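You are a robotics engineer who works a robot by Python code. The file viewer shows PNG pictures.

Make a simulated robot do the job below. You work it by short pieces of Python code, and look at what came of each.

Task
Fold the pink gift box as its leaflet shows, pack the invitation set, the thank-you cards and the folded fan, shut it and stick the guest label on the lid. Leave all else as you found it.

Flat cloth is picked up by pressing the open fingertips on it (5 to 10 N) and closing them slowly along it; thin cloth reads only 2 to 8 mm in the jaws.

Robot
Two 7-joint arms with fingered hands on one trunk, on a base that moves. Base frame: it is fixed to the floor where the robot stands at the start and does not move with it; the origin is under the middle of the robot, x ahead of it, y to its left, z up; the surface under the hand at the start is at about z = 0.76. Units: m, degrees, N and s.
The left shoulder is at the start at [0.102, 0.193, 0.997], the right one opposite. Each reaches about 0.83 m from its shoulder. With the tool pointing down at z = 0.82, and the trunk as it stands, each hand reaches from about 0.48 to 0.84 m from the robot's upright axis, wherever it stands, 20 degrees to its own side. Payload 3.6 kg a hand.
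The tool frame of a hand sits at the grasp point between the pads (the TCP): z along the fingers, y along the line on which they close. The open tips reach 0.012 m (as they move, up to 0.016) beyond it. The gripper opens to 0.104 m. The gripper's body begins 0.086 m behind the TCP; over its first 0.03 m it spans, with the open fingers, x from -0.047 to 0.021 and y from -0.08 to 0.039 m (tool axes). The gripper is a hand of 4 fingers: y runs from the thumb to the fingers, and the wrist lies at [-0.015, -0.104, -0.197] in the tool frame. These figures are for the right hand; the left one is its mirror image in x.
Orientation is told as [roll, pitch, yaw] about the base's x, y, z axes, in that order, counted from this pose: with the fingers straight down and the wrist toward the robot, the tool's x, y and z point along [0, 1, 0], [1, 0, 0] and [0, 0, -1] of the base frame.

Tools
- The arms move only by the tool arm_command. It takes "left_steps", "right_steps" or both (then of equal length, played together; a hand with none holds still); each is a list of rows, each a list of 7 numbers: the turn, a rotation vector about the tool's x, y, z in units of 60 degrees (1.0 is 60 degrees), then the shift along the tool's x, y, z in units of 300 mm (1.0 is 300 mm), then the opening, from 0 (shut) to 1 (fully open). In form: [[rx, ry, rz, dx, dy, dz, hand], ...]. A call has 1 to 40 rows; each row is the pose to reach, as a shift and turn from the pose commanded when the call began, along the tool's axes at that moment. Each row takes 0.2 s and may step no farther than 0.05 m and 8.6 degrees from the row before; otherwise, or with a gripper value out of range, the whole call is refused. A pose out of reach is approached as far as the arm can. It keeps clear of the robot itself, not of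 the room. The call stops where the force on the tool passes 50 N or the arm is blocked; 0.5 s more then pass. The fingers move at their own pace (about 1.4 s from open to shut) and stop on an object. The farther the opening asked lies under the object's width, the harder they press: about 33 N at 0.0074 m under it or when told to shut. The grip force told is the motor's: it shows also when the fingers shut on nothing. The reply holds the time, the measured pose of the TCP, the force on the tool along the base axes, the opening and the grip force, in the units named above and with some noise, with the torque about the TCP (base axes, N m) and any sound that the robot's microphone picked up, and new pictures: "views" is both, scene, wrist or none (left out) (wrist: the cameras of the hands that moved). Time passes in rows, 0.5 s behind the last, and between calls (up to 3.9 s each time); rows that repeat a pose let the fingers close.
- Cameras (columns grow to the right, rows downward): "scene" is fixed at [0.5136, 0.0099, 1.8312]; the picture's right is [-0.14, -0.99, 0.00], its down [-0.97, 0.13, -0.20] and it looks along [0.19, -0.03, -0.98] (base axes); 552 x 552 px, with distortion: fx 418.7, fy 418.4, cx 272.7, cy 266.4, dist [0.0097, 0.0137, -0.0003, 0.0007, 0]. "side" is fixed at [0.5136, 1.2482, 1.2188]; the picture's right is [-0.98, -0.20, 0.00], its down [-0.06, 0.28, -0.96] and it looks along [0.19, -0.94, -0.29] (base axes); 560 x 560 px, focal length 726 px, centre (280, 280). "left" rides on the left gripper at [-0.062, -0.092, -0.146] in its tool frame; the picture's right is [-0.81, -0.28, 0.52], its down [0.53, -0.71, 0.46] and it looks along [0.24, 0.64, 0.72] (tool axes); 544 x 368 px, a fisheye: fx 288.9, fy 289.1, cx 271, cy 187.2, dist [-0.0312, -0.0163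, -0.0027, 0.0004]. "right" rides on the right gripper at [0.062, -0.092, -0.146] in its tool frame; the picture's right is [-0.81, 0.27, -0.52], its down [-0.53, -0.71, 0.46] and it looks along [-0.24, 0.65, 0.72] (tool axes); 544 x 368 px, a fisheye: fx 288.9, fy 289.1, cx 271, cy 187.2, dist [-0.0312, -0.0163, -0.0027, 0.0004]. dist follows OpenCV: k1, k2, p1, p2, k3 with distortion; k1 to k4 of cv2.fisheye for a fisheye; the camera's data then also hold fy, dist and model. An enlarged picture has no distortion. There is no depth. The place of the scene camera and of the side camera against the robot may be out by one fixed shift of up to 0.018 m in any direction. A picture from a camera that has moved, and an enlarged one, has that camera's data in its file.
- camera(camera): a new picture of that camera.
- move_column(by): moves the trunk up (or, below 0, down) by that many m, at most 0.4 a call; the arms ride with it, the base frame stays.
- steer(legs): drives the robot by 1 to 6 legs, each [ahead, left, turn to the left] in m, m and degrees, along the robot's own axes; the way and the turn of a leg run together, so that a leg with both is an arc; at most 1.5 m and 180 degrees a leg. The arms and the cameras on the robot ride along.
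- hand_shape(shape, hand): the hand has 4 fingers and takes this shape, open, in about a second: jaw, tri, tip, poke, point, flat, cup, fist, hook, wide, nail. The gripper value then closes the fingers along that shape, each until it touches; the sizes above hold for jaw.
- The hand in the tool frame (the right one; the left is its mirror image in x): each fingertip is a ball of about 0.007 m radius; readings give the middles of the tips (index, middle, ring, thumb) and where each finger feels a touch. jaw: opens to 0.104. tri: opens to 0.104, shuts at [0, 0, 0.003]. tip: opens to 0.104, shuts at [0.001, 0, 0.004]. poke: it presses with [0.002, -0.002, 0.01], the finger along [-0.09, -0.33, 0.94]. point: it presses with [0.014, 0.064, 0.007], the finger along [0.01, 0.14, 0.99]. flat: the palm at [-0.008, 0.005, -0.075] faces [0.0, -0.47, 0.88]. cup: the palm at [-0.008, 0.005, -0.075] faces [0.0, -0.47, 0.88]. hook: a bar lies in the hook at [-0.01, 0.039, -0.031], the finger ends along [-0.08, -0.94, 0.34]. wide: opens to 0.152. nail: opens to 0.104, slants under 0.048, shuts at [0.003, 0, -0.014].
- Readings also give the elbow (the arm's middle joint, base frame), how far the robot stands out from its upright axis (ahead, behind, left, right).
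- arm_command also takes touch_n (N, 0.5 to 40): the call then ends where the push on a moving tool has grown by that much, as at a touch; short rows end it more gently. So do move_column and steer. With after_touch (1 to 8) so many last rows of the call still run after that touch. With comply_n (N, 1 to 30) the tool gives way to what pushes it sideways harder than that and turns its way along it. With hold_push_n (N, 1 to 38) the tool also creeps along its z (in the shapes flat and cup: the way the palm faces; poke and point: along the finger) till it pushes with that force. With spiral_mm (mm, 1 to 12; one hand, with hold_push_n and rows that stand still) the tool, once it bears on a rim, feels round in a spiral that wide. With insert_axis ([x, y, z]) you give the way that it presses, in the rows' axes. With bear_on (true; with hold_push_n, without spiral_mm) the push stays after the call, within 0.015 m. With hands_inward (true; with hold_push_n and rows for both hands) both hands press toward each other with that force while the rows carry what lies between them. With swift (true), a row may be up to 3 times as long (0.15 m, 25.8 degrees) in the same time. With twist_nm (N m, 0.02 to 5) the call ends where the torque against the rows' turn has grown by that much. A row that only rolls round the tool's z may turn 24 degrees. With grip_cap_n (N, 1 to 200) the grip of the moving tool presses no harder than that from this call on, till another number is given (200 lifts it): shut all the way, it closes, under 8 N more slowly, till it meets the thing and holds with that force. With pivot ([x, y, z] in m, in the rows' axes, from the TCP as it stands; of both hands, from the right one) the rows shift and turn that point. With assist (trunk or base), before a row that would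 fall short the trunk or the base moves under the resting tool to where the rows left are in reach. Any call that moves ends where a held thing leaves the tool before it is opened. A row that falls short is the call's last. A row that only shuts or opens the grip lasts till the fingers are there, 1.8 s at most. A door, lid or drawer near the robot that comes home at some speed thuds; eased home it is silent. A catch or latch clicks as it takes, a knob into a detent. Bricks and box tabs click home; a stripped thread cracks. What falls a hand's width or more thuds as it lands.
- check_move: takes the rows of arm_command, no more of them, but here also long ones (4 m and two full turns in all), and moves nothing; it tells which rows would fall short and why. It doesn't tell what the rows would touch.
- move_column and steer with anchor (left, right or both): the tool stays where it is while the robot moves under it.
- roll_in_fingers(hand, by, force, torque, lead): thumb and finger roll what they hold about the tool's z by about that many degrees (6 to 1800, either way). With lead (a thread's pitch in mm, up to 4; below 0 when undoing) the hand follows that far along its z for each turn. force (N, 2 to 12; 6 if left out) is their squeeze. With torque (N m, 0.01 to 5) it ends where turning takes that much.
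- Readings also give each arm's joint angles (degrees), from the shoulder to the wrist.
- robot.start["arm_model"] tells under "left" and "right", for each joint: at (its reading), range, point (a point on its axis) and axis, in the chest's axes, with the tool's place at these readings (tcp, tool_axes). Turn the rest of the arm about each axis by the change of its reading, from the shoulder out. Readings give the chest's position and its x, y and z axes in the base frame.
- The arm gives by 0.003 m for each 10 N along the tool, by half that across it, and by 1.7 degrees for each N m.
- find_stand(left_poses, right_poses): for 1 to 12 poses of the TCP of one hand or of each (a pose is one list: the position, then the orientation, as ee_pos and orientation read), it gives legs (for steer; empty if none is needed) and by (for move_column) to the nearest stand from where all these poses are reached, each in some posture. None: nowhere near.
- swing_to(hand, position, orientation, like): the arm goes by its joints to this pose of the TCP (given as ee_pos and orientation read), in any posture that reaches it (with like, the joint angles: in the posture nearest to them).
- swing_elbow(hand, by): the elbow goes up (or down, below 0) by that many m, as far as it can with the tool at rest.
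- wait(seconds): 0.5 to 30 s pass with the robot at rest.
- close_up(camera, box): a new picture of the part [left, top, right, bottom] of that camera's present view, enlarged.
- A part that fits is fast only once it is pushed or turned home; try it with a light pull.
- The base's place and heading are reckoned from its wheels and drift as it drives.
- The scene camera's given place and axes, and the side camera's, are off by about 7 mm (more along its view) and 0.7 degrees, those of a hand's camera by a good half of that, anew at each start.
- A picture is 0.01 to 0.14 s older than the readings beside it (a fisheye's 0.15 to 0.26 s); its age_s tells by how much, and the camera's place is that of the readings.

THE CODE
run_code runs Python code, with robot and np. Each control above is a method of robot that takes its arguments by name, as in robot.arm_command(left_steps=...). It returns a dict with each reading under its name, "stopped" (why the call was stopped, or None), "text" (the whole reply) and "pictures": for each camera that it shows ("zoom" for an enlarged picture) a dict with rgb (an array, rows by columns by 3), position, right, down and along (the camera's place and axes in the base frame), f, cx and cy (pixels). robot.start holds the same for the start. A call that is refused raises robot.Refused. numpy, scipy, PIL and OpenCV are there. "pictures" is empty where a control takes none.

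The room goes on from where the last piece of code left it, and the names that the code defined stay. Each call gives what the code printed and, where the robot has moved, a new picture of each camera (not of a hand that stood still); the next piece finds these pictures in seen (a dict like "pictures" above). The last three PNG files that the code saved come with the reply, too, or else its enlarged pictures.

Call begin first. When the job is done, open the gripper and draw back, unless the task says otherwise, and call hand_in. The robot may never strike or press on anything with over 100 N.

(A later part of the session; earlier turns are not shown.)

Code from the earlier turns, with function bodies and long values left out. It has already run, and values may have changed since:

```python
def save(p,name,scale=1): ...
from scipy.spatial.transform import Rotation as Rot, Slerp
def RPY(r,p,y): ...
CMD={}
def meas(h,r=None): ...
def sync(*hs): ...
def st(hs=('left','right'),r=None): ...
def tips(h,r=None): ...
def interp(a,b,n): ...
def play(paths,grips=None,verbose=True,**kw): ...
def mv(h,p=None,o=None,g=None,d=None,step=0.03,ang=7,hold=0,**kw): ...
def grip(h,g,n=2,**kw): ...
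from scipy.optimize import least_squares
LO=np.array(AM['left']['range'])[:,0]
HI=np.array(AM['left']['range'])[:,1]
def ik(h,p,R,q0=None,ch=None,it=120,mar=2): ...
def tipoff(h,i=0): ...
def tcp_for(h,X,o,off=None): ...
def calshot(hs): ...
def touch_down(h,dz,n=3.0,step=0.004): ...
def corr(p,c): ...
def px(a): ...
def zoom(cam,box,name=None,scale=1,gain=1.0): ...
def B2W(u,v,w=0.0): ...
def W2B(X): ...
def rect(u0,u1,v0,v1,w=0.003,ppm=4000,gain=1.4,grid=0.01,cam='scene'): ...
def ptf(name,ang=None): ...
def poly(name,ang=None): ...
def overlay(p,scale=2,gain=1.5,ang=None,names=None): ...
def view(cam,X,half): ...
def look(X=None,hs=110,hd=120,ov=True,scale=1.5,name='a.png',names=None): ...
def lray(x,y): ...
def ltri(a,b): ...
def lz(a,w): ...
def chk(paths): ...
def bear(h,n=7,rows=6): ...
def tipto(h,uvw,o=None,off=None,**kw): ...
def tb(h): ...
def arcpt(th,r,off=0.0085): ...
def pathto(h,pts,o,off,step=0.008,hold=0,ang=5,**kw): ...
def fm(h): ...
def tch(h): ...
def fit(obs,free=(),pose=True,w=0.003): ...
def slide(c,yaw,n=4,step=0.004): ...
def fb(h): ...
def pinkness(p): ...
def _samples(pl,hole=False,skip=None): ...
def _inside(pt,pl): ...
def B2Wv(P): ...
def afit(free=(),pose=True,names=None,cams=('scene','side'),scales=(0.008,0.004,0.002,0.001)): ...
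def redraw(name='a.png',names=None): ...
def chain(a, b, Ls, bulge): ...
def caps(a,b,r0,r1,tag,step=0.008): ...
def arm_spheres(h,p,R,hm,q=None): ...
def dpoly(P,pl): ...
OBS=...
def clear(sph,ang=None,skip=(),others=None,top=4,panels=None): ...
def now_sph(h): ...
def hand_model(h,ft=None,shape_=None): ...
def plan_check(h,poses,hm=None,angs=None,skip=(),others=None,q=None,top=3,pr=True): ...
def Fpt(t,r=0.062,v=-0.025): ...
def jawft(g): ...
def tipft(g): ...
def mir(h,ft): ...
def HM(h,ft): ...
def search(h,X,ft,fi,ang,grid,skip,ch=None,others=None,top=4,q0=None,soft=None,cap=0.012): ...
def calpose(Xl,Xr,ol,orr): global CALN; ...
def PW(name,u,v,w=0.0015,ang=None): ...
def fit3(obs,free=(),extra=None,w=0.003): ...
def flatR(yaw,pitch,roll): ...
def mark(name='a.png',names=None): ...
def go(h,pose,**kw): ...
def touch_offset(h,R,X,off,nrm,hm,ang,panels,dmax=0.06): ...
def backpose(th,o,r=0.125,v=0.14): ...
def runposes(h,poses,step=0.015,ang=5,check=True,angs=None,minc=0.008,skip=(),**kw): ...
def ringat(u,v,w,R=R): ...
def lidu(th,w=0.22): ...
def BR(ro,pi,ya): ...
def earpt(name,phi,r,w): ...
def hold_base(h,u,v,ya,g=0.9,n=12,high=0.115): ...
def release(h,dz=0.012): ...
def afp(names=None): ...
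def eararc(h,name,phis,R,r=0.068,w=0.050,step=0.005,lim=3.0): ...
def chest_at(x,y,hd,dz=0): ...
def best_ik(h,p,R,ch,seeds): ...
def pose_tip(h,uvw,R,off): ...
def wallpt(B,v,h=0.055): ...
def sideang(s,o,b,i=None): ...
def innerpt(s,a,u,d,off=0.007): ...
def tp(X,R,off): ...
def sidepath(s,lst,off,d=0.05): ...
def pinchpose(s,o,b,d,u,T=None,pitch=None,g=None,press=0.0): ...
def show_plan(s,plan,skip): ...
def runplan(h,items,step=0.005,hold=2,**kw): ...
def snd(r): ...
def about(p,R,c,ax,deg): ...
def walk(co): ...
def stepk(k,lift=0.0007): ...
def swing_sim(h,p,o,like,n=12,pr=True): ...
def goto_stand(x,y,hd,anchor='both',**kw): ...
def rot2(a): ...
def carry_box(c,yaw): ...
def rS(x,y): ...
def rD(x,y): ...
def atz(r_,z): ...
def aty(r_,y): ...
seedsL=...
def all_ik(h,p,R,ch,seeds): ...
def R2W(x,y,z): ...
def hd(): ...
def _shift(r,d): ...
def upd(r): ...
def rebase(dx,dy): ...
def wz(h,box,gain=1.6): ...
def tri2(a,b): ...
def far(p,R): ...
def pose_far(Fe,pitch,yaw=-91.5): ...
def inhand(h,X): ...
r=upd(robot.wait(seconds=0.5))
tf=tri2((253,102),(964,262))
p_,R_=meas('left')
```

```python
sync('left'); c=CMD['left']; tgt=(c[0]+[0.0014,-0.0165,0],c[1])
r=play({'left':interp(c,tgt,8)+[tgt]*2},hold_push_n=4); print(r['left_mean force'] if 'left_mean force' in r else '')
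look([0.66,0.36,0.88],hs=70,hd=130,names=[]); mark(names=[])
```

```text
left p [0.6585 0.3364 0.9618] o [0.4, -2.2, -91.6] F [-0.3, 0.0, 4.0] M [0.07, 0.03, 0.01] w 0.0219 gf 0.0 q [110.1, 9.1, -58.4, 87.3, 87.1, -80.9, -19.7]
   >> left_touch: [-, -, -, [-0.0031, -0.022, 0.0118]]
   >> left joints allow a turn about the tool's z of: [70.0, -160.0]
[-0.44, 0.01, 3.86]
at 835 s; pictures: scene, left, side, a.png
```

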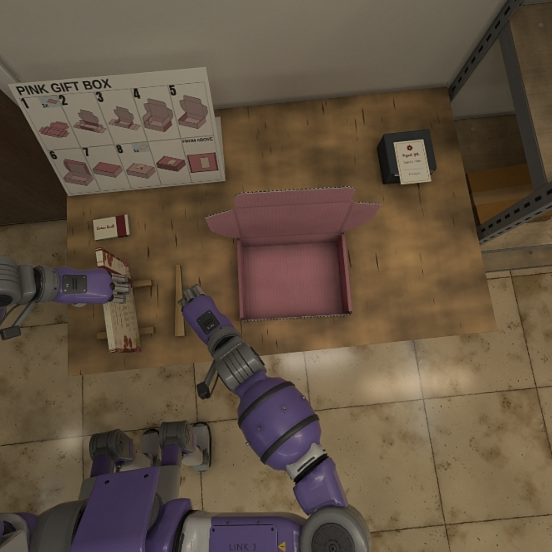

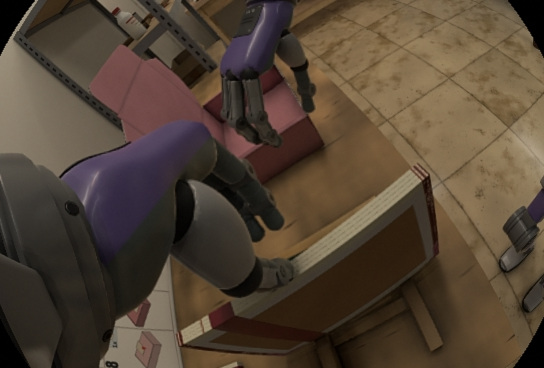

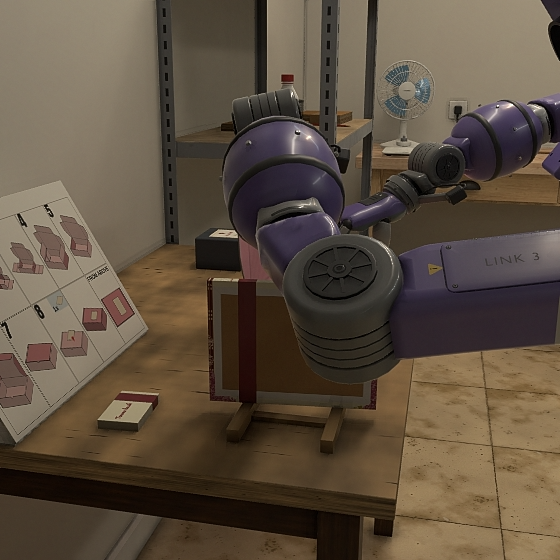

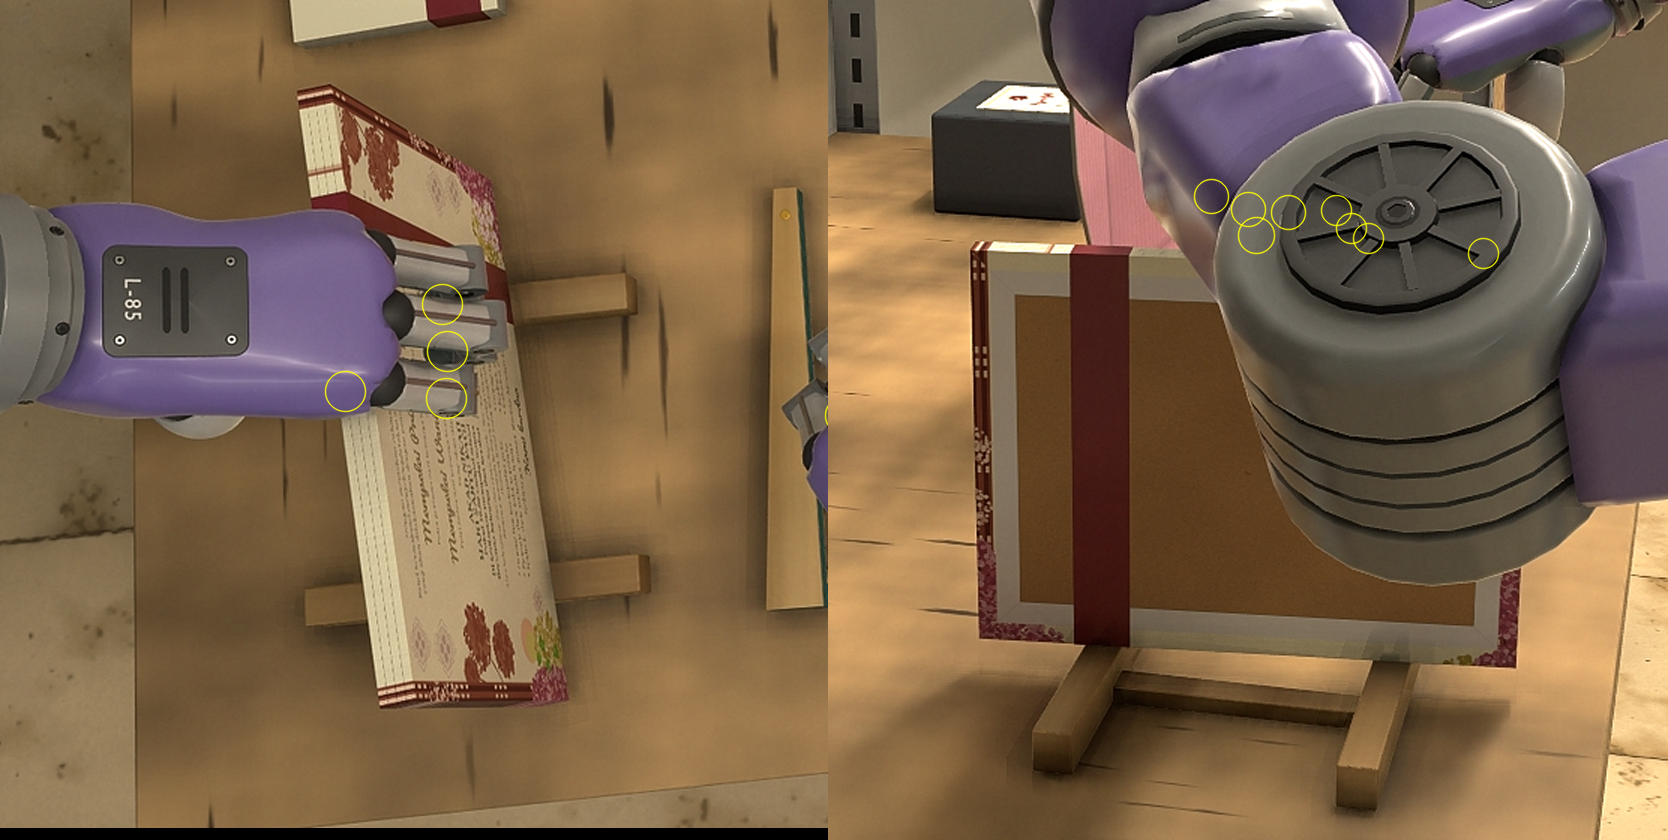

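```python
tf=tri2((297,92),(971,249)); tn=atz(lray(380,708),tf[2]); bf=atz(lray(980,637),0.7783); bn=atz(lray(1516,667),0.7783); print(tf,tn,bf,bn)
lean=np.degrees(np.arctan2(((tf+tn)/2-(bf+bn)/2)[1],0.171)); print('lean',lean)
if abs(lean)<1.5:
    mv('left',d=[0,0,0.008],step=0.001,verbose=False,hold=1)
    mid=(tf+tn)/2; yaw=np.degrees(np.arctan2(*(tf-tn)[1::-1])); nrm=np.array([np.sin(np.radians(yaw)),-np.cos(np.radians(yaw)),0]); mid=mid+nrm*0.0064
    Rg=RPY(0,0,yaw-90); pg=mid-Rg[:,0]*0.004; print(mid,yaw)
    mv('left',np.r_[pg[:2],0.972],Rg,g=0.4,step=0.005,hold=3)
look([0.66,0.36,0.88],hs=70,hd=130,names=[]); mark(names=[])
```

```text
[0.7728 0.3702 0.9495] [0.5484 0.3516 0.9495] [0.7729 0.3697 0.7783] [0.5487 0.3512 0.7783]
lean 0.13433160872148595
[0.6611 0.3545 0.9495] 4.749950628189744
left p [0.658  0.3536 0.973 ] o [-0.1, 0.1, -85.3] F [0.2, 0.3, 0.1] M [-0.02, 0.0, -0.02] w 0.0397 gf 0.0 q [111.6, 11.6, -58.2, 91.0, 85.4, -82.9, -11.7]
   >> left joints allow a turn about the tool's z of: [80.0, -170.0]
at 839 s; pictures: scene, left, side, a.png
```

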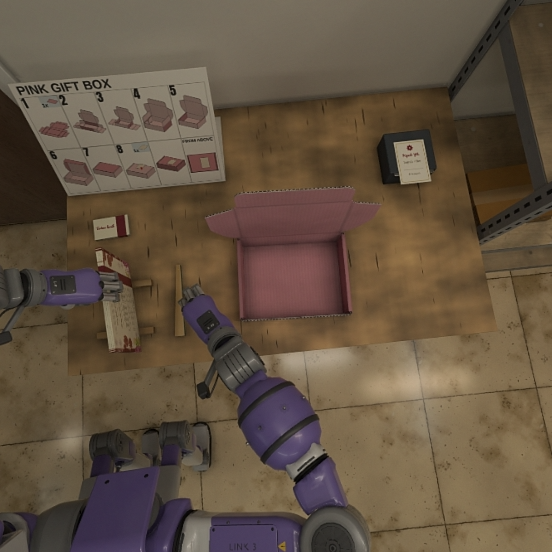

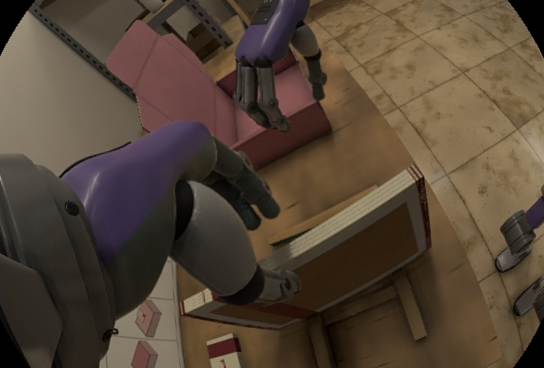

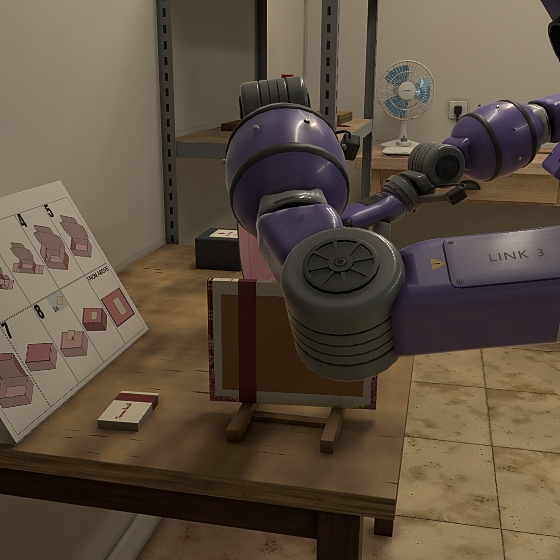

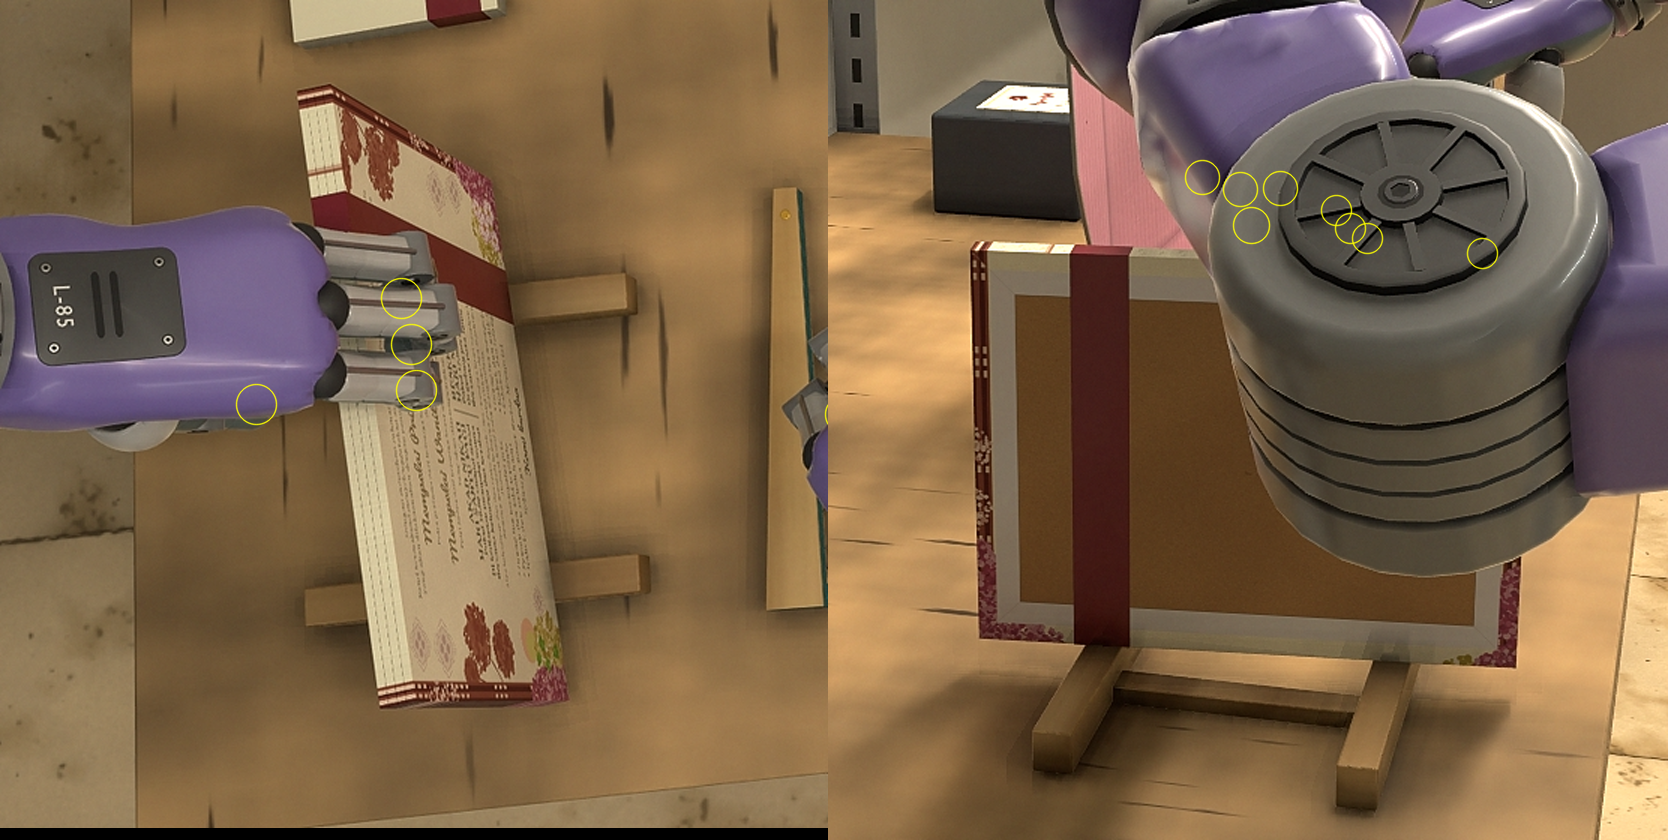

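```python
r=mv('left',np.r_[pg[:2],0.9325],Rg,step=0.006,touch_n=2,hold=1,verbose=False); print(r['stopped'])
for g in (0.22,0.14,0.0):
    r=grip('left',g,n=4,verbose=False,grip_cap_n=12); print(g,r['left_grip_width'],r['left_gripper_force'],np.array(r['left_fingertips'])[:,1],[t is not None for t in (tch('left') or [])])
r=mv('left',d=[0,0,0.006],step=0.002,hold=2,verbose=False)
ims=[wz('left',[140,110,440,368],1.3)]
for k in range(3):
    r=upd(robot.wait(seconds=2.0)); print(r['left_mean force'],r['left_grip_width'],r['left_gripper_force'],np.array(r['left_fingertips'])[:,1])
ims.append(wz('left',[140,110,440,368],1.3))
save(np.hstack(ims+[((ims[0].astype(int)+ims[1])//2).astype(np.uint8)]),'b.png')
look([0.66,0.36,0.88],hs=70,hd=130,names=[]); mark(names=[])
```

```text
None
0.22 0.0233 0.0 [ 0.0195  0.0194  0.0196 -0.0186] []
0.14 0.0124 0.1 [ 0.0147  0.0136  0.014  -0.0165] []
0.0 0.0044 11.8 [ 0.0108  0.0102  0.0083 -0.0122] [True, True, True, True]
[-0.04, -0.02, -2.44] 0.0023 12.3 [ 0.0108  0.0099  0.008  -0.0117]
[0.01, -0.06, -2.43] 0.0024 12.0 [ 0.0108  0.0106  0.0085 -0.0117]
[-0.07, -0.11, -2.39] 0.0024 12.5 [ 0.0108  0.0106  0.0085 -0.0117]
at 853 s; pictures: scene, left, side, b.png, a.png
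```

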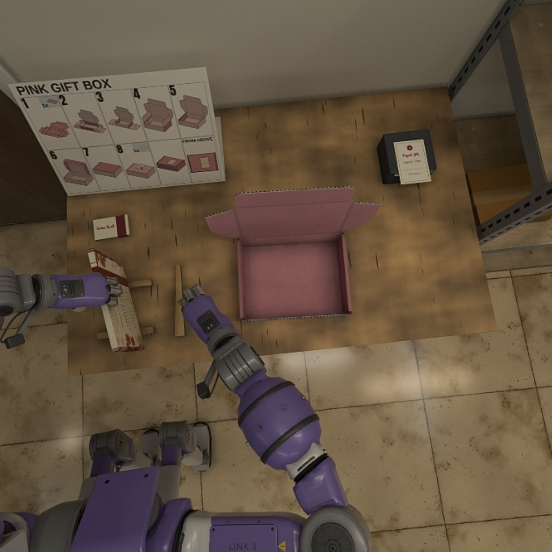

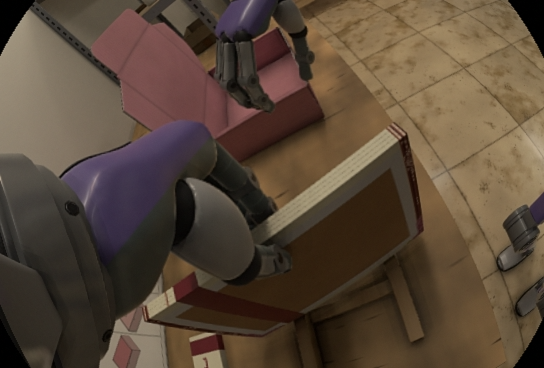

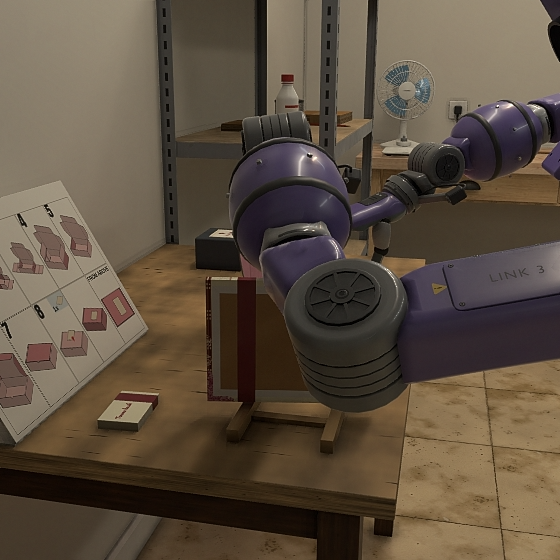

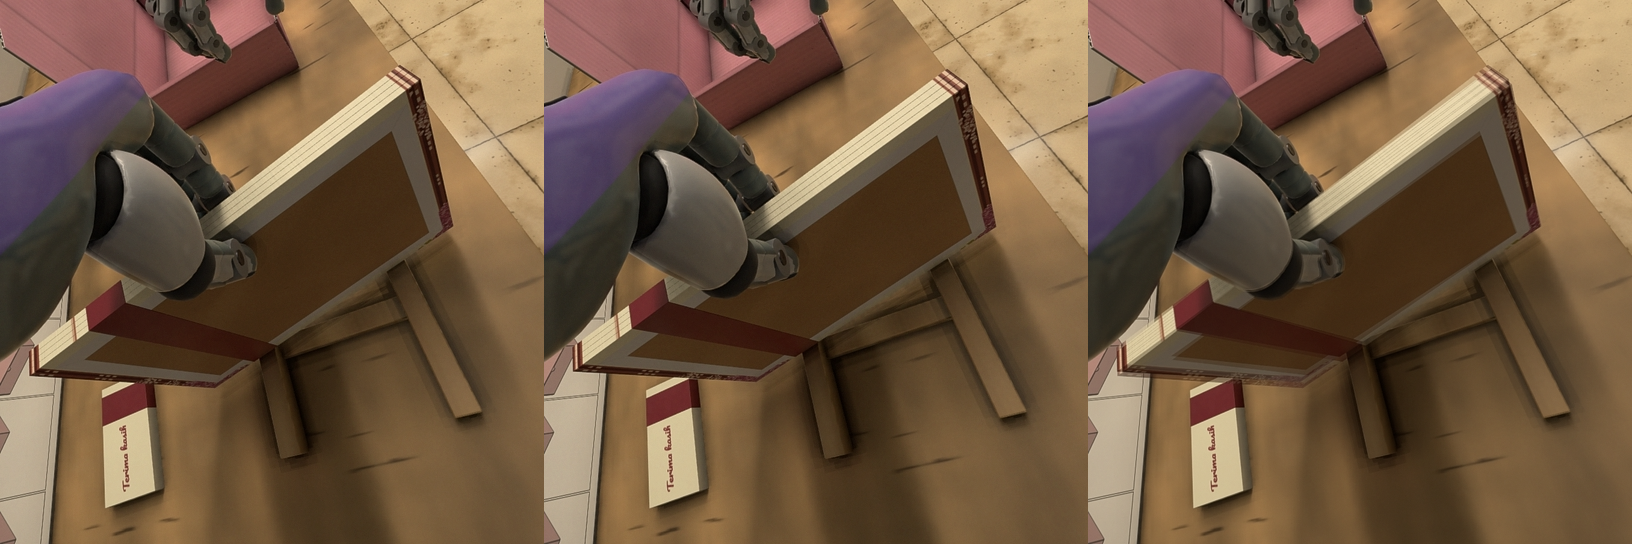

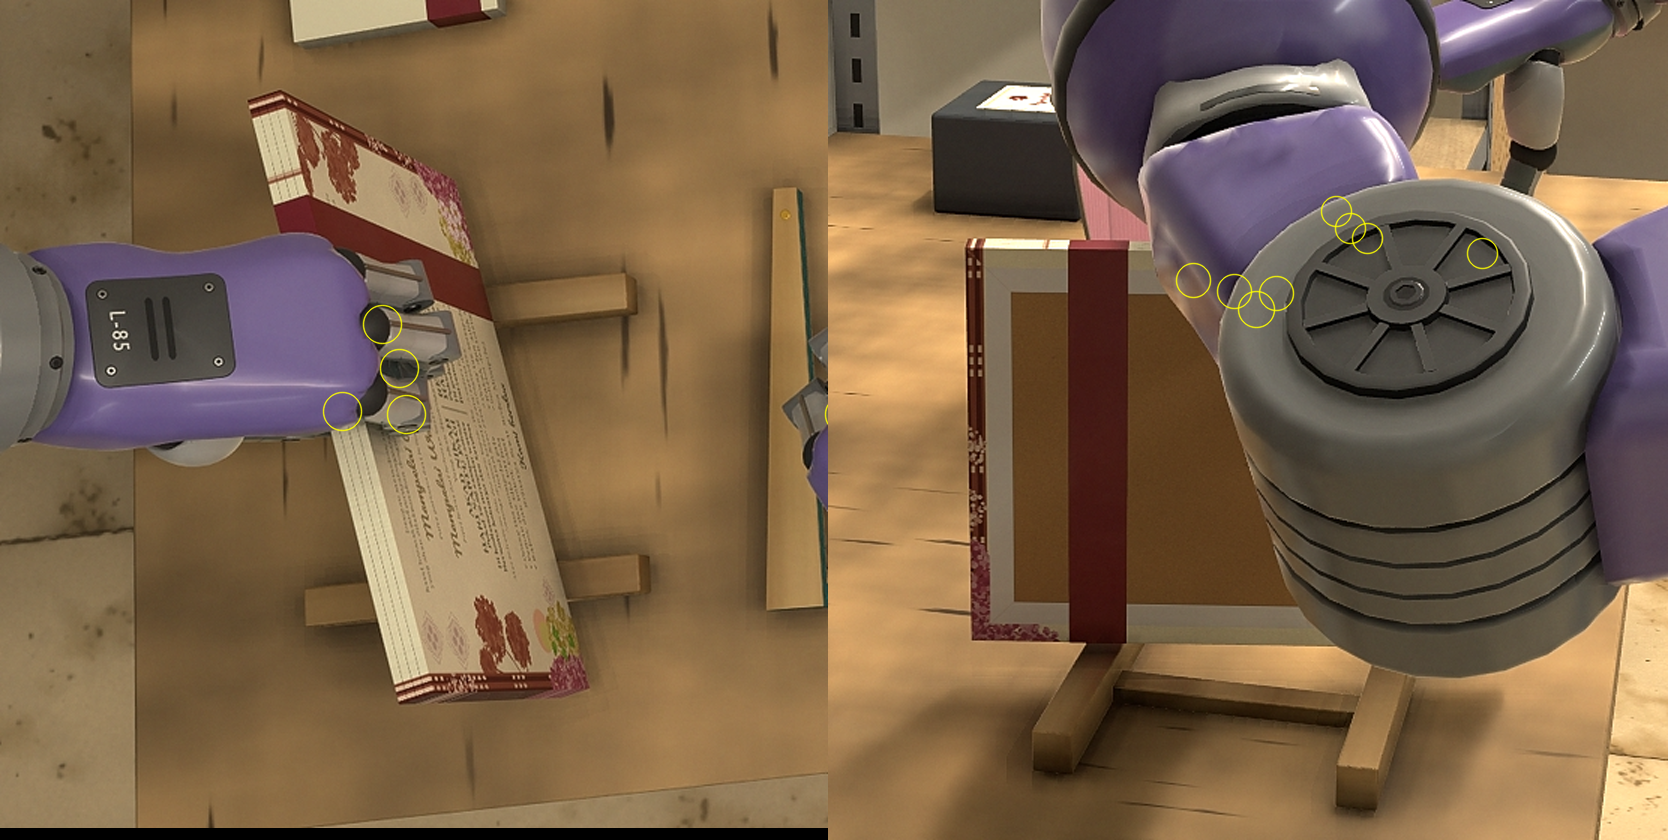

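```python
import inspect
r=robot.wait(seconds=0.5); upd(r); print(r['text'])
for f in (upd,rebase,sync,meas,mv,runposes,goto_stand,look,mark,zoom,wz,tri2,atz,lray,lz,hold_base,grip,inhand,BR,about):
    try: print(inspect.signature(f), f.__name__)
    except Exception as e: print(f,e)
```

```text
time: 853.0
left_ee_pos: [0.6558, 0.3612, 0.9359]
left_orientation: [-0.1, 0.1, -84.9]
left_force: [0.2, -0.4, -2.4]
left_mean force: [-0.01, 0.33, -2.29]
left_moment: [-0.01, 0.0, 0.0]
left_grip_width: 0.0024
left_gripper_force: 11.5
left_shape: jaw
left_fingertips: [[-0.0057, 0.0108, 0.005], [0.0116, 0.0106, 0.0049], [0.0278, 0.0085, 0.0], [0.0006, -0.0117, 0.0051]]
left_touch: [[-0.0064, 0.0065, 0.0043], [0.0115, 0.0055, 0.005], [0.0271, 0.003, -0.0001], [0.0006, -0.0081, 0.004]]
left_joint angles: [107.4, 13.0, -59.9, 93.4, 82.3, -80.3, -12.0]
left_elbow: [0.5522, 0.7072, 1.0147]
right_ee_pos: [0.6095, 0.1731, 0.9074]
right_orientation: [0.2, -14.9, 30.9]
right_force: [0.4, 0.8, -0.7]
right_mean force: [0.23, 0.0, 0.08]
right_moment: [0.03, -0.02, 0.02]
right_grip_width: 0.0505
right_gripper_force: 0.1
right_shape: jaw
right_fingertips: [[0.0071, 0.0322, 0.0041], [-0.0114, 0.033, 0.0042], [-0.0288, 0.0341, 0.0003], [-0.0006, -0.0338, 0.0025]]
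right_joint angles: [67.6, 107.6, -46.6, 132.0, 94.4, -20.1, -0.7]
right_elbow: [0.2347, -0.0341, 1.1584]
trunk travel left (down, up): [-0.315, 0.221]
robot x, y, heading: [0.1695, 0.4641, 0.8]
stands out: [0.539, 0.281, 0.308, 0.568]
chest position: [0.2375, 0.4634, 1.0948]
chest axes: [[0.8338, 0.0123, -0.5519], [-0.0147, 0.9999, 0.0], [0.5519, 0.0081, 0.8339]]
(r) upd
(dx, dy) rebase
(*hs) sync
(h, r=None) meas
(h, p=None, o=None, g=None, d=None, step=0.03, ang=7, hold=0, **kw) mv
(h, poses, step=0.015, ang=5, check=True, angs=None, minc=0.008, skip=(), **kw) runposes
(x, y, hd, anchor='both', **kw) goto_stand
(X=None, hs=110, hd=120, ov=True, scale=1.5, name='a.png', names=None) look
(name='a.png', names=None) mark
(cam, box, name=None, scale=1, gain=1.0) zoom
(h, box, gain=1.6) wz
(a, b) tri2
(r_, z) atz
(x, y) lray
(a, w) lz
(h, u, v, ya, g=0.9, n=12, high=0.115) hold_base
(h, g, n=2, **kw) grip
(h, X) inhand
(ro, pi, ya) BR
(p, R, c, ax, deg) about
at 853 s; pictures: scene, side
```

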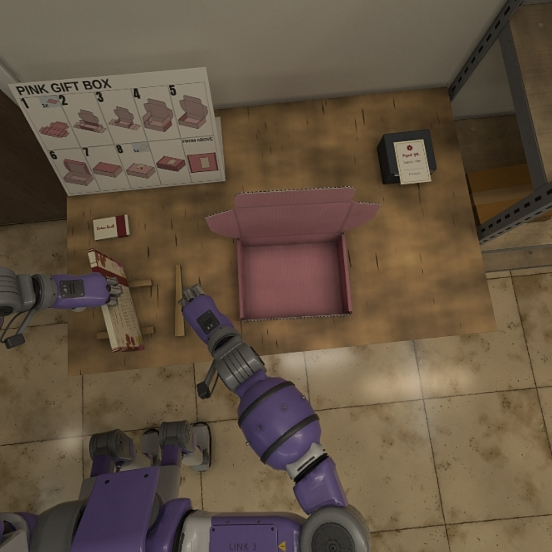

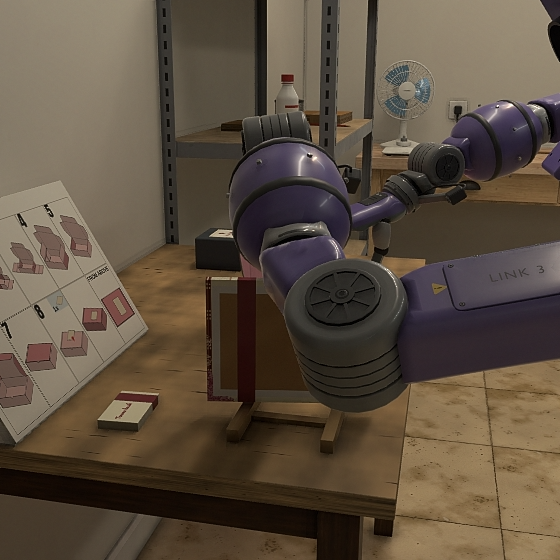

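```python
p=zoom('scene',[20,65,230,200],'l.png',1.5,1.4)
p=zoom('side',[170,230,370,460],'b.png',1,1.4)
p=zoom('scene',[60,220,200,370],'c.png',1,1.4)
```

```text
at 853 s; pictures: l.png, b.png, c.png
```

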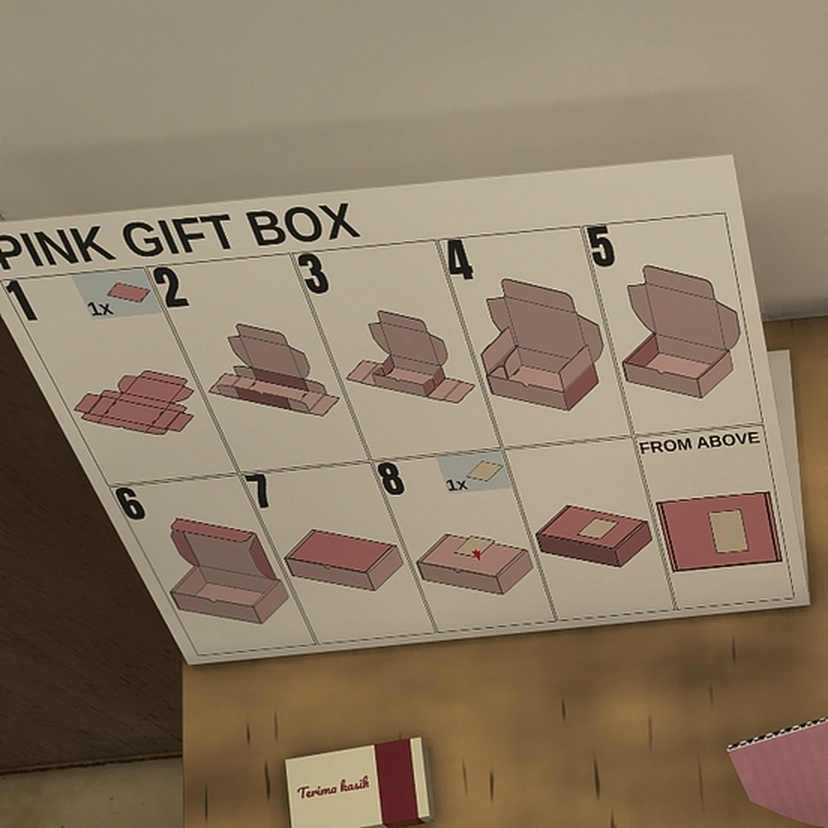

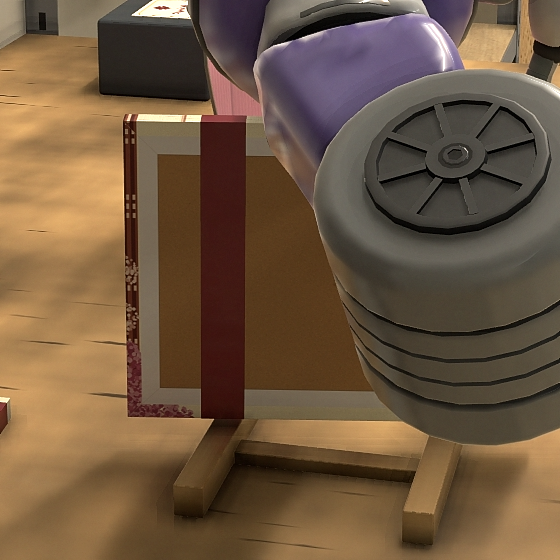

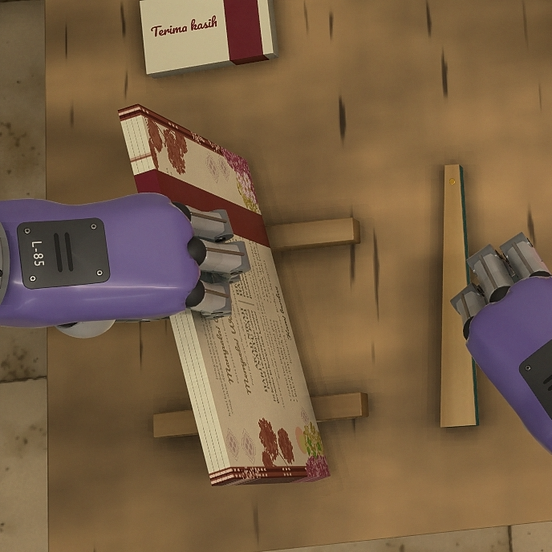

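```python
OBS.pop('inv'); OBS['stand']=([0.57,0.27,0.7592],[0.75,0.47,0.778])
hmL=hand_model('left')
for P_,r_,t_ in zip(*hmL): 
    if not t_.startswith(('mid','ring')): print(t_,P_.round(3),round(float(r_),3))
```

```text
index0 [-0.008  0.034 -0.08 ] 0.009
index0 [-0.008  0.034 -0.071] 0.009
index0 [-0.008  0.033 -0.062] 0.009
index0 [-0.007  0.033 -0.053] 0.009
index0 [-0.007  0.033 -0.044] 0.009
index0 [-0.007  0.033 -0.035] 0.009
index1 [-0.007  0.033 -0.035] 0.009
index1 [-0.007  0.029 -0.026] 0.009
index1 [-0.006  0.025 -0.018] 0.009
index1 [-0.006  0.022 -0.009] 0.009
index2 [-0.006  0.022 -0.009] 0.008
index2 [-0.006  0.016 -0.002] 0.007
index2 [-0.006  0.011  0.005] 0.007
thumb0 [-0.004 -0.034 -0.089] 0.016
thumb0 [-0.004 -0.032 -0.081] 0.015
thumb0 [-0.003 -0.03  -0.073] 0.014
thumb0 [-0.003 -0.028 -0.065] 0.014
thumb0 [-0.002 -0.026 -0.057] 0.013
thumb0 [-0.002 -0.025 -0.049] 0.012
thumb1 [-0.002 -0.025 -0.049] 0.011
thumb1 [-0.002 -0.022 -0.04 ] 0.01
thumb1 [-0.001 -0.02  -0.032] 0.01
thumb1 [-0.001 -0.018 -0.023] 0.009
thumb1 [-0.    -0.016 -0.014] 0.009
thumb2 [-0.    -0.016 -0.014] 0.008
thumb2 [ 0.    -0.014 -0.005] 0.007
thumb2 [ 0.001 -0.012  0.005] 0.007
palm [-0.006  0.03  -0.084] 0.013
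palm [-0.006  0.019 -0.089] 0.014
palm [-0.006  0.007 -0.094] 0.015
palm [-0.006 -0.004 -0.099] 0.016
palm [-0.006 -0.016 -0.105] 0.016
palm [-0.006 -0.027 -0.11 ] 0.017
palm [-0.006 -0.039 -0.115] 0.018
palm [-0.006 -0.05  -0.12 ] 0.019
palm [ 0.013  0.03  -0.084] 0.013
palm [ 0.013  0.019 -0.089] 0.014
palm [ 0.013  0.007 -0.094] 0.015
palm [ 0.013 -0.004 -0.099] 0.016
palm [ 0.013 -0.016 -0.105] 0.016
palm [ 0.013 -0.027 -0.11 ] 0.017
palm [ 0.013 -0.039 -0.115] 0.018
palm [ 0.013 -0.05  -0.12 ] 0.019
palm [ 0.032  0.03  -0.084] 0.013
palm [ 0.032  0.019 -0.089] 0.014
palm [ 0.032  0.007 -0.094] 0.015
palm [ 0.032 -0.004 -0.099] 0.016
palm [ 0.032 -0.016 -0.105] 0.016
palm [ 0.032 -0.027 -0.11 ] 0.017
palm [ 0.032 -0.039 -0.115] 0.018
palm [ 0.032 -0.05  -0.12 ] 0.019
wrist [ 0.015 -0.062 -0.141] 0.036
wrist [ 0.015 -0.072 -0.155] 0.039
wrist [ 0.015 -0.083 -0.169] 0.042
wrist [ 0.015 -0.094 -0.183] 0.043
wrist [ 0.015 -0.104 -0.197] 0.043
cam [-0.02  -0.075 -0.155] 0.012
cam [-0.034 -0.082 -0.153] 0.015
cam [-0.048 -0.088 -0.152] 0.018
cam [-0.062 -0.095 -0.15 ] 0.021
cam [-0.07  -0.103 -0.16 ] 0.02
at 853 s; pictures: none, as the robot has not moved
```

```python
sync()
r=mv('left',d=[0,0,0.025],step=0.006,ang=3,hold=2)
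r=upd(robot.move_column(by=0.08)); sync(); st(); print(r['chest position'],r['trunk travel left (down, up)'])
look(CMD['left'][0]+[0,0,-0.06],hs=110,hd=150,names=[]); mark(names=[])
```

```text
left p [0.658  0.3559 0.962 ] o [-0.1, 0.1, -84.9] F [-0.1, -0.3, -3.1] M [0.01, 0.04, -0.02] w 0.0024 gf 12.3 q [110.1, 12.0, -58.3, 92.0, 84.1, -82.5, -11.4]
   >> left_touch: [[-0.0063, 0.0058, 0.0055], [0.0112, 0.0054, 0.0053], [0.0268, 0.0031, -0.0001], [0.0004, -0.0069, 0.0035]]
   >> left joints allow a turn about the tool's z of: [80.0, -170.0]
left p [0.6577 0.3553 1.0407] o [-0.3, 0.1, -84.9] F [0.0, 0.7, -2.1] M [-0.03, 0.0, 0.01] w 0.0027 gf 12.0 q [100.0, 6.6, -48.7, 88.5, 77.0, -90.7, -15.0]
right p [0.6113 0.168  0.9865] o [0.3, -14.9, 30.9] F [0.1, -0.1, -0.3] M [-0.01, 0.0, -0.03] w 0.0505 gf 0.1 q [56.3, 106.4, -39.4, 129.8, 95.3, -20.6, -0.6]
   >> left_touch: [[-0.0061, 0.0057, 0.0057], [0.0109, 0.0049, 0.0045], [0.027, 0.0036, 0.0], [0.0008, -0.0065, 0.0039]]
[0.2255, 0.4561, 1.1701] [-0.395, 0.141]
at 856 s; pictures: scene, right, left, side, a.png
```

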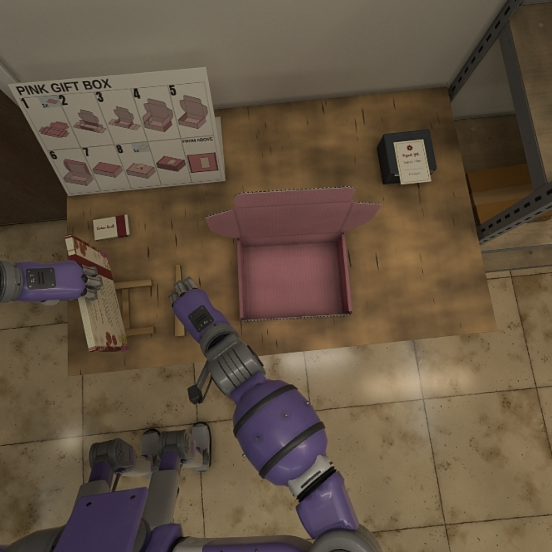

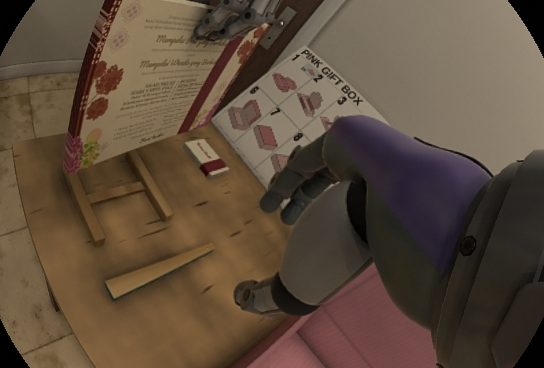

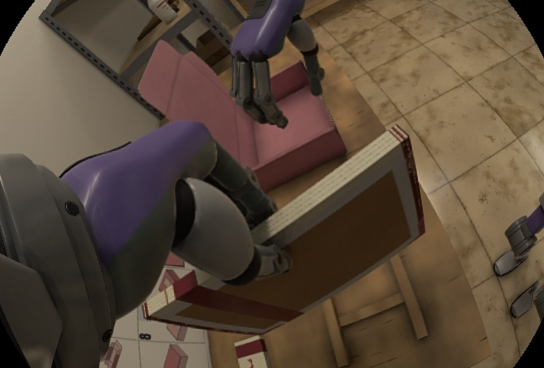

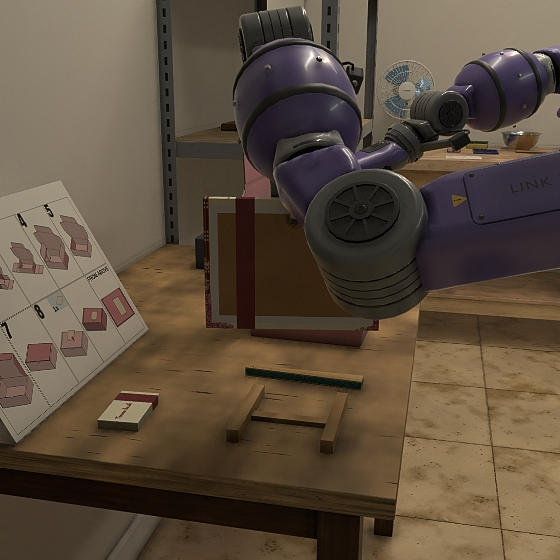

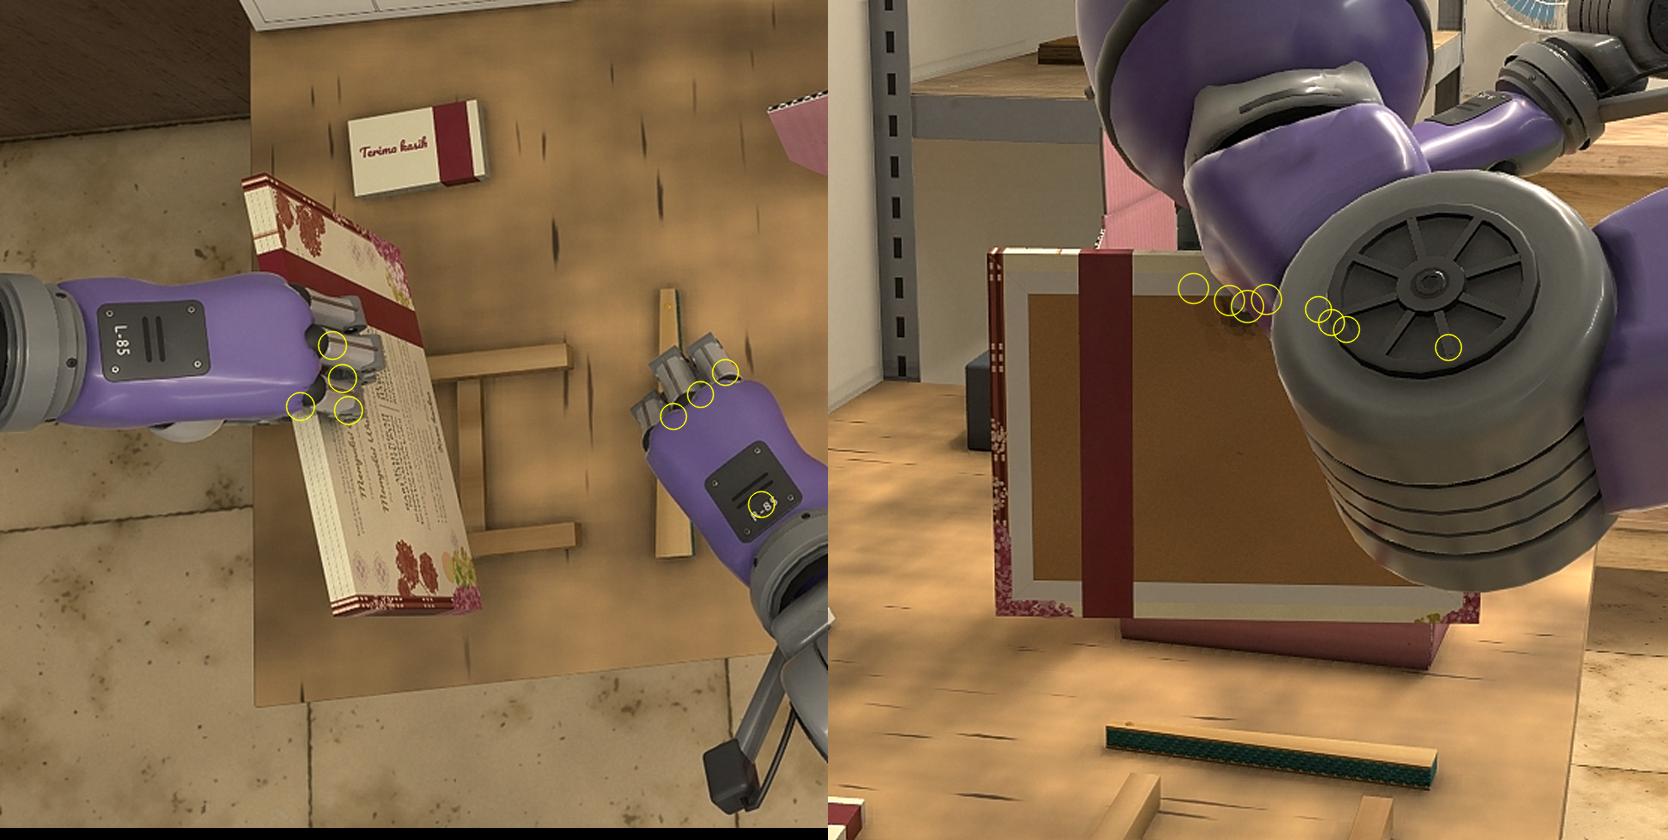

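```python
SL,SW,STK=0.2255,0.171,0.0127
# set frame in tool axes: x along the long edge, y toward printed face (fingers), z from gripped edge to far edge
INH={'t':np.array([0,0,0.065]),'rv':np.zeros(3)}
def setpt(sx,sy,sz,pose=None,h='left'):
    p,R=pose or meas(h); Q=Rot.from_rotvec(INH['rv']).as_matrix()
    return p+R@(INH['t']+Q@np.array([sx*SL/2,sy*STK/2,sz*SW/2]))
def fitset(obs,pose=None):
    rays=[lray(*o[1]) for o in obs]
    def f(x):
        INH['t']=x[:3].copy(); INH['rv']=x[3:].copy(); out=[]
        for o,(O,d) in zip(obs,rays):
            X=setpt(*o[0],pose)-O; out+=list((X-d*(X@d))*1000)
        return np.array(out)
    s=least_squares(f,np.r_[INH['t'],INH['rv']]); e=f(s.x).reshape(-1,3)
    print('t',INH['t'].round(4),'rv deg',np.degrees(INH['rv']).round(1),'res',np.linalg.norm(e,axis=1).round(1))
print(meas('left')[1].round(2))
fitset([((1,-1,-1),(243,181)),((1,1,-1),(268,173)),((-1,-1,-1),(333,611)),((-1,1,1),(481,609)),((1,-1,-1),(988,252)),((1,-1,1),(997,615)),((-1,-1,1),(1479,623))])
print('fan',[tri2(a,b).round(4) for a,b in (((661,289),(1106,729)),((657,557),(1432,760)))])
for a in ((661,289),(674,289),(657,557),(688,557)): print(atz(lray(*a),0.774).round(4))
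for a in ((349,121),(478,99),(489,177),(355,196)): print(atz(lray(*a),0.773).round(4))
for st_ in ((0.2,0.05,0),(0.2,-0.05,0),(0.2,-0.12,0),(0.17,-0.2,0),(0.17,-0.05,-10),(0.17,-0.12,-10)):
    ch=chest_at(*st_); out=[]; q=None
    for (u,w,pi) in ((0.05,0.25,0),(0.06,0.152,-12),(0.01,0.135,-30),(-0.047,0.075,-52),(-0.04,0.05,-5)):
        p=B2W(u,0,w); R=BR(0,pi,-7)
        if q is None: b=best_ik('left',p,R,ch,seedsL); q=b[1]
        q,e=ik('left',p,R,q,ch,it=60,mar=3); out.append((round(e,3),q.round(0).astype(int).tolist()))
    print(st_); [print('   ',o) for o in out]
print(LO,HI)
```

```text
[[ 1.    0.09 -0.01]
 [ 0.09 -1.    0.  ]
 [-0.01 -0.   -1.  ]]
t [ 0.0053 -0.0017  0.067 ] rv deg [ 0.2  0.1 -4.2] res [1.  0.5 2.2 0.2 0.8 0.7 0.6]
fan [array([0.7558, 0.2382, 0.7715]), array([0.5758, 0.2546, 0.7769])]
[0.7554 0.2377 0.774 ]
[0.7542 0.2289 0.774 ]
[0.5758 0.2553 0.774 ]
[0.5732 0.235  0.774 ]
[0.9031 0.4443 0.773 ]
[0.9075 0.3538 0.773 ]
[0.85   0.3497 0.773 ]
[0.8484 0.4426 0.773 ]
(0.2, 0.05, 0)
    (np.float64(0.0), [103, 4, -64, 96, 39, -101, 62])
    (np.float64(0.0), [92, 10, -75, 102, 19, -88, 70])
    (np.float64(0.0), [85, 14, -88, 116, -10, -92, 82])
    (np.float64(0.0), [74, 13, -108, 108, -50, -95, 98])
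    (np.float64(0.0), [79, 12, -84, 110, 11, -92, 77])
(0.2, -0.05, 0)
    (np.float64(0.0), [131, 27, -96, 109, 64, -75, 76])
    (np.float64(0.0), [119, 28, -105, 115, 33, -71, 92])
    (np.float64(0.0), [110, 29, -114, 129, -1, -87, 107])
    (np.float64(0.0), [93, 22, -131, 120, -42, -107, 116])
    (np.float64(0.0), [107, 27, -113, 123, 22, -78, 102])
(0.2, -0.12, 0)
    (np.float64(0.0), [104, 36, -64, 115, 54, -92, 58])
    (np.float64(0.0), [90, 41, -72, 120, 27, -77, 65])
    (np.float64(0.0), [76, 47, -78, 134, -9, -75, 78])
    (np.float64(0.0), [54, 48, -88, 125, -65, -72, 101])
    (np.float64(0.0), [74, 44, -77, 129, 14, -79, 71])
(0.17, -0.2, 0)
    (np.float64(0.0), [104, 47, -62, 110, 59, -84, 46])
    (np.float64(0.0), [88, 52, -67, 116, 34, -65, 55])
    (np.float64(0.0), [69, 61, -66, 131, -4, -57, 76])
    (np.float64(0.0), [40, 59, -66, 123, -68, -55, 110])
    (np.float64(0.0), [70, 57, -69, 126, 21, -65, 63])
(0.17, -0.05, -10)
    (np.float64(0.0), [116, 40, -79, 111, 57, -86, 68])
    (np.float64(0.0), [104, 42, -87, 117, 29, -76, 80])
    (np.float64(0.0), [94, 45, -96, 131, -6, -85, 94])
    (np.float64(0.0), [76, 40, -110, 122, -53, -96, 107])
    (np.float64(0.0), [91, 43, -94, 125, 18, -81, 90])
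(0.17, -0.12, -10)
    (np.float64(0.0), [105, 50, -65, 116, 56, -89, 58])
    (np.float64(0.0), [90, 54, -72, 121, 29, -73, 69])
    (np.float64(0.0), [75, 59, -77, 135, -9, -74, 85])
    (np.float64(0.0), [54, 55, -87, 126, -63, -78, 107])
    (np.float64(0.0), [75, 56, -77, 130, 16, -75, 78])
[ -66.  -23. -147.    2. -164. -115. -172.] [170. 147. 147. 144. 164. 115. 172.]
at 856 s; pictures: none, as the robot has not moved
```

```python
OBS['fan']=([0.57,0.226,0.7592],[0.76,0.258,0.776])
r=runposes('right',[(CMD['right'][0]+[0.02,-0.09,0.0],RPY(0,-15,15))],step=0.02); st('right')
r=runposes('left',[(CMD['left'][0]+[-0.01,0,0],RPY(0,0,-8))],step=0.01,ang=2.5,hold=2); st('left')
```

```text
right min clearance (0.1132, 'ring1', 'wL', 4, 5)
right p [0.6303 0.0773 0.9859] o [0.2, -15.1, 14.7] F [0.4, 0.3, -0.1] M [-0.01, 0.02, 0.02] w 0.0505 gf 0.0 q [55.0, 112.0, -43.7, 122.1, 89.7, -15.0, 11.5]
   >> left_touch: [[-0.0052, 0.0056, 0.0052], [0.0106, 0.0044, 0.0051], [0.027, 0.0047, -0.0009], [0.0011, -0.0073, 0.0039]]
   >> right joints allow a turn about the tool's z of: [0.0, 0.0]
left min clearance (0.1788, 'cam', 'other', 30, 31)
left p [0.6469 0.3551 1.0424] o [0.1, -0.3, -8.0] F [-0.7, -0.1, -3.1] M [-0.01, 0.01, 0.0] w 0.0044 gf 11.9 q [121.1, 7.5, -77.6, 104.9, 57.9, -98.8, 82.3]
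   >> left_touch: [[-0.0062, 0.0061, 0.005], [0.0106, 0.0053, 0.0042], [0.026, 0.0031, -0.0006], [-0.0002, -0.0067, 0.003]]
   >> left joints allow a turn about the tool's z of: [160.0, -90.0]
at 864 s; pictures: scene, right, left, side
```

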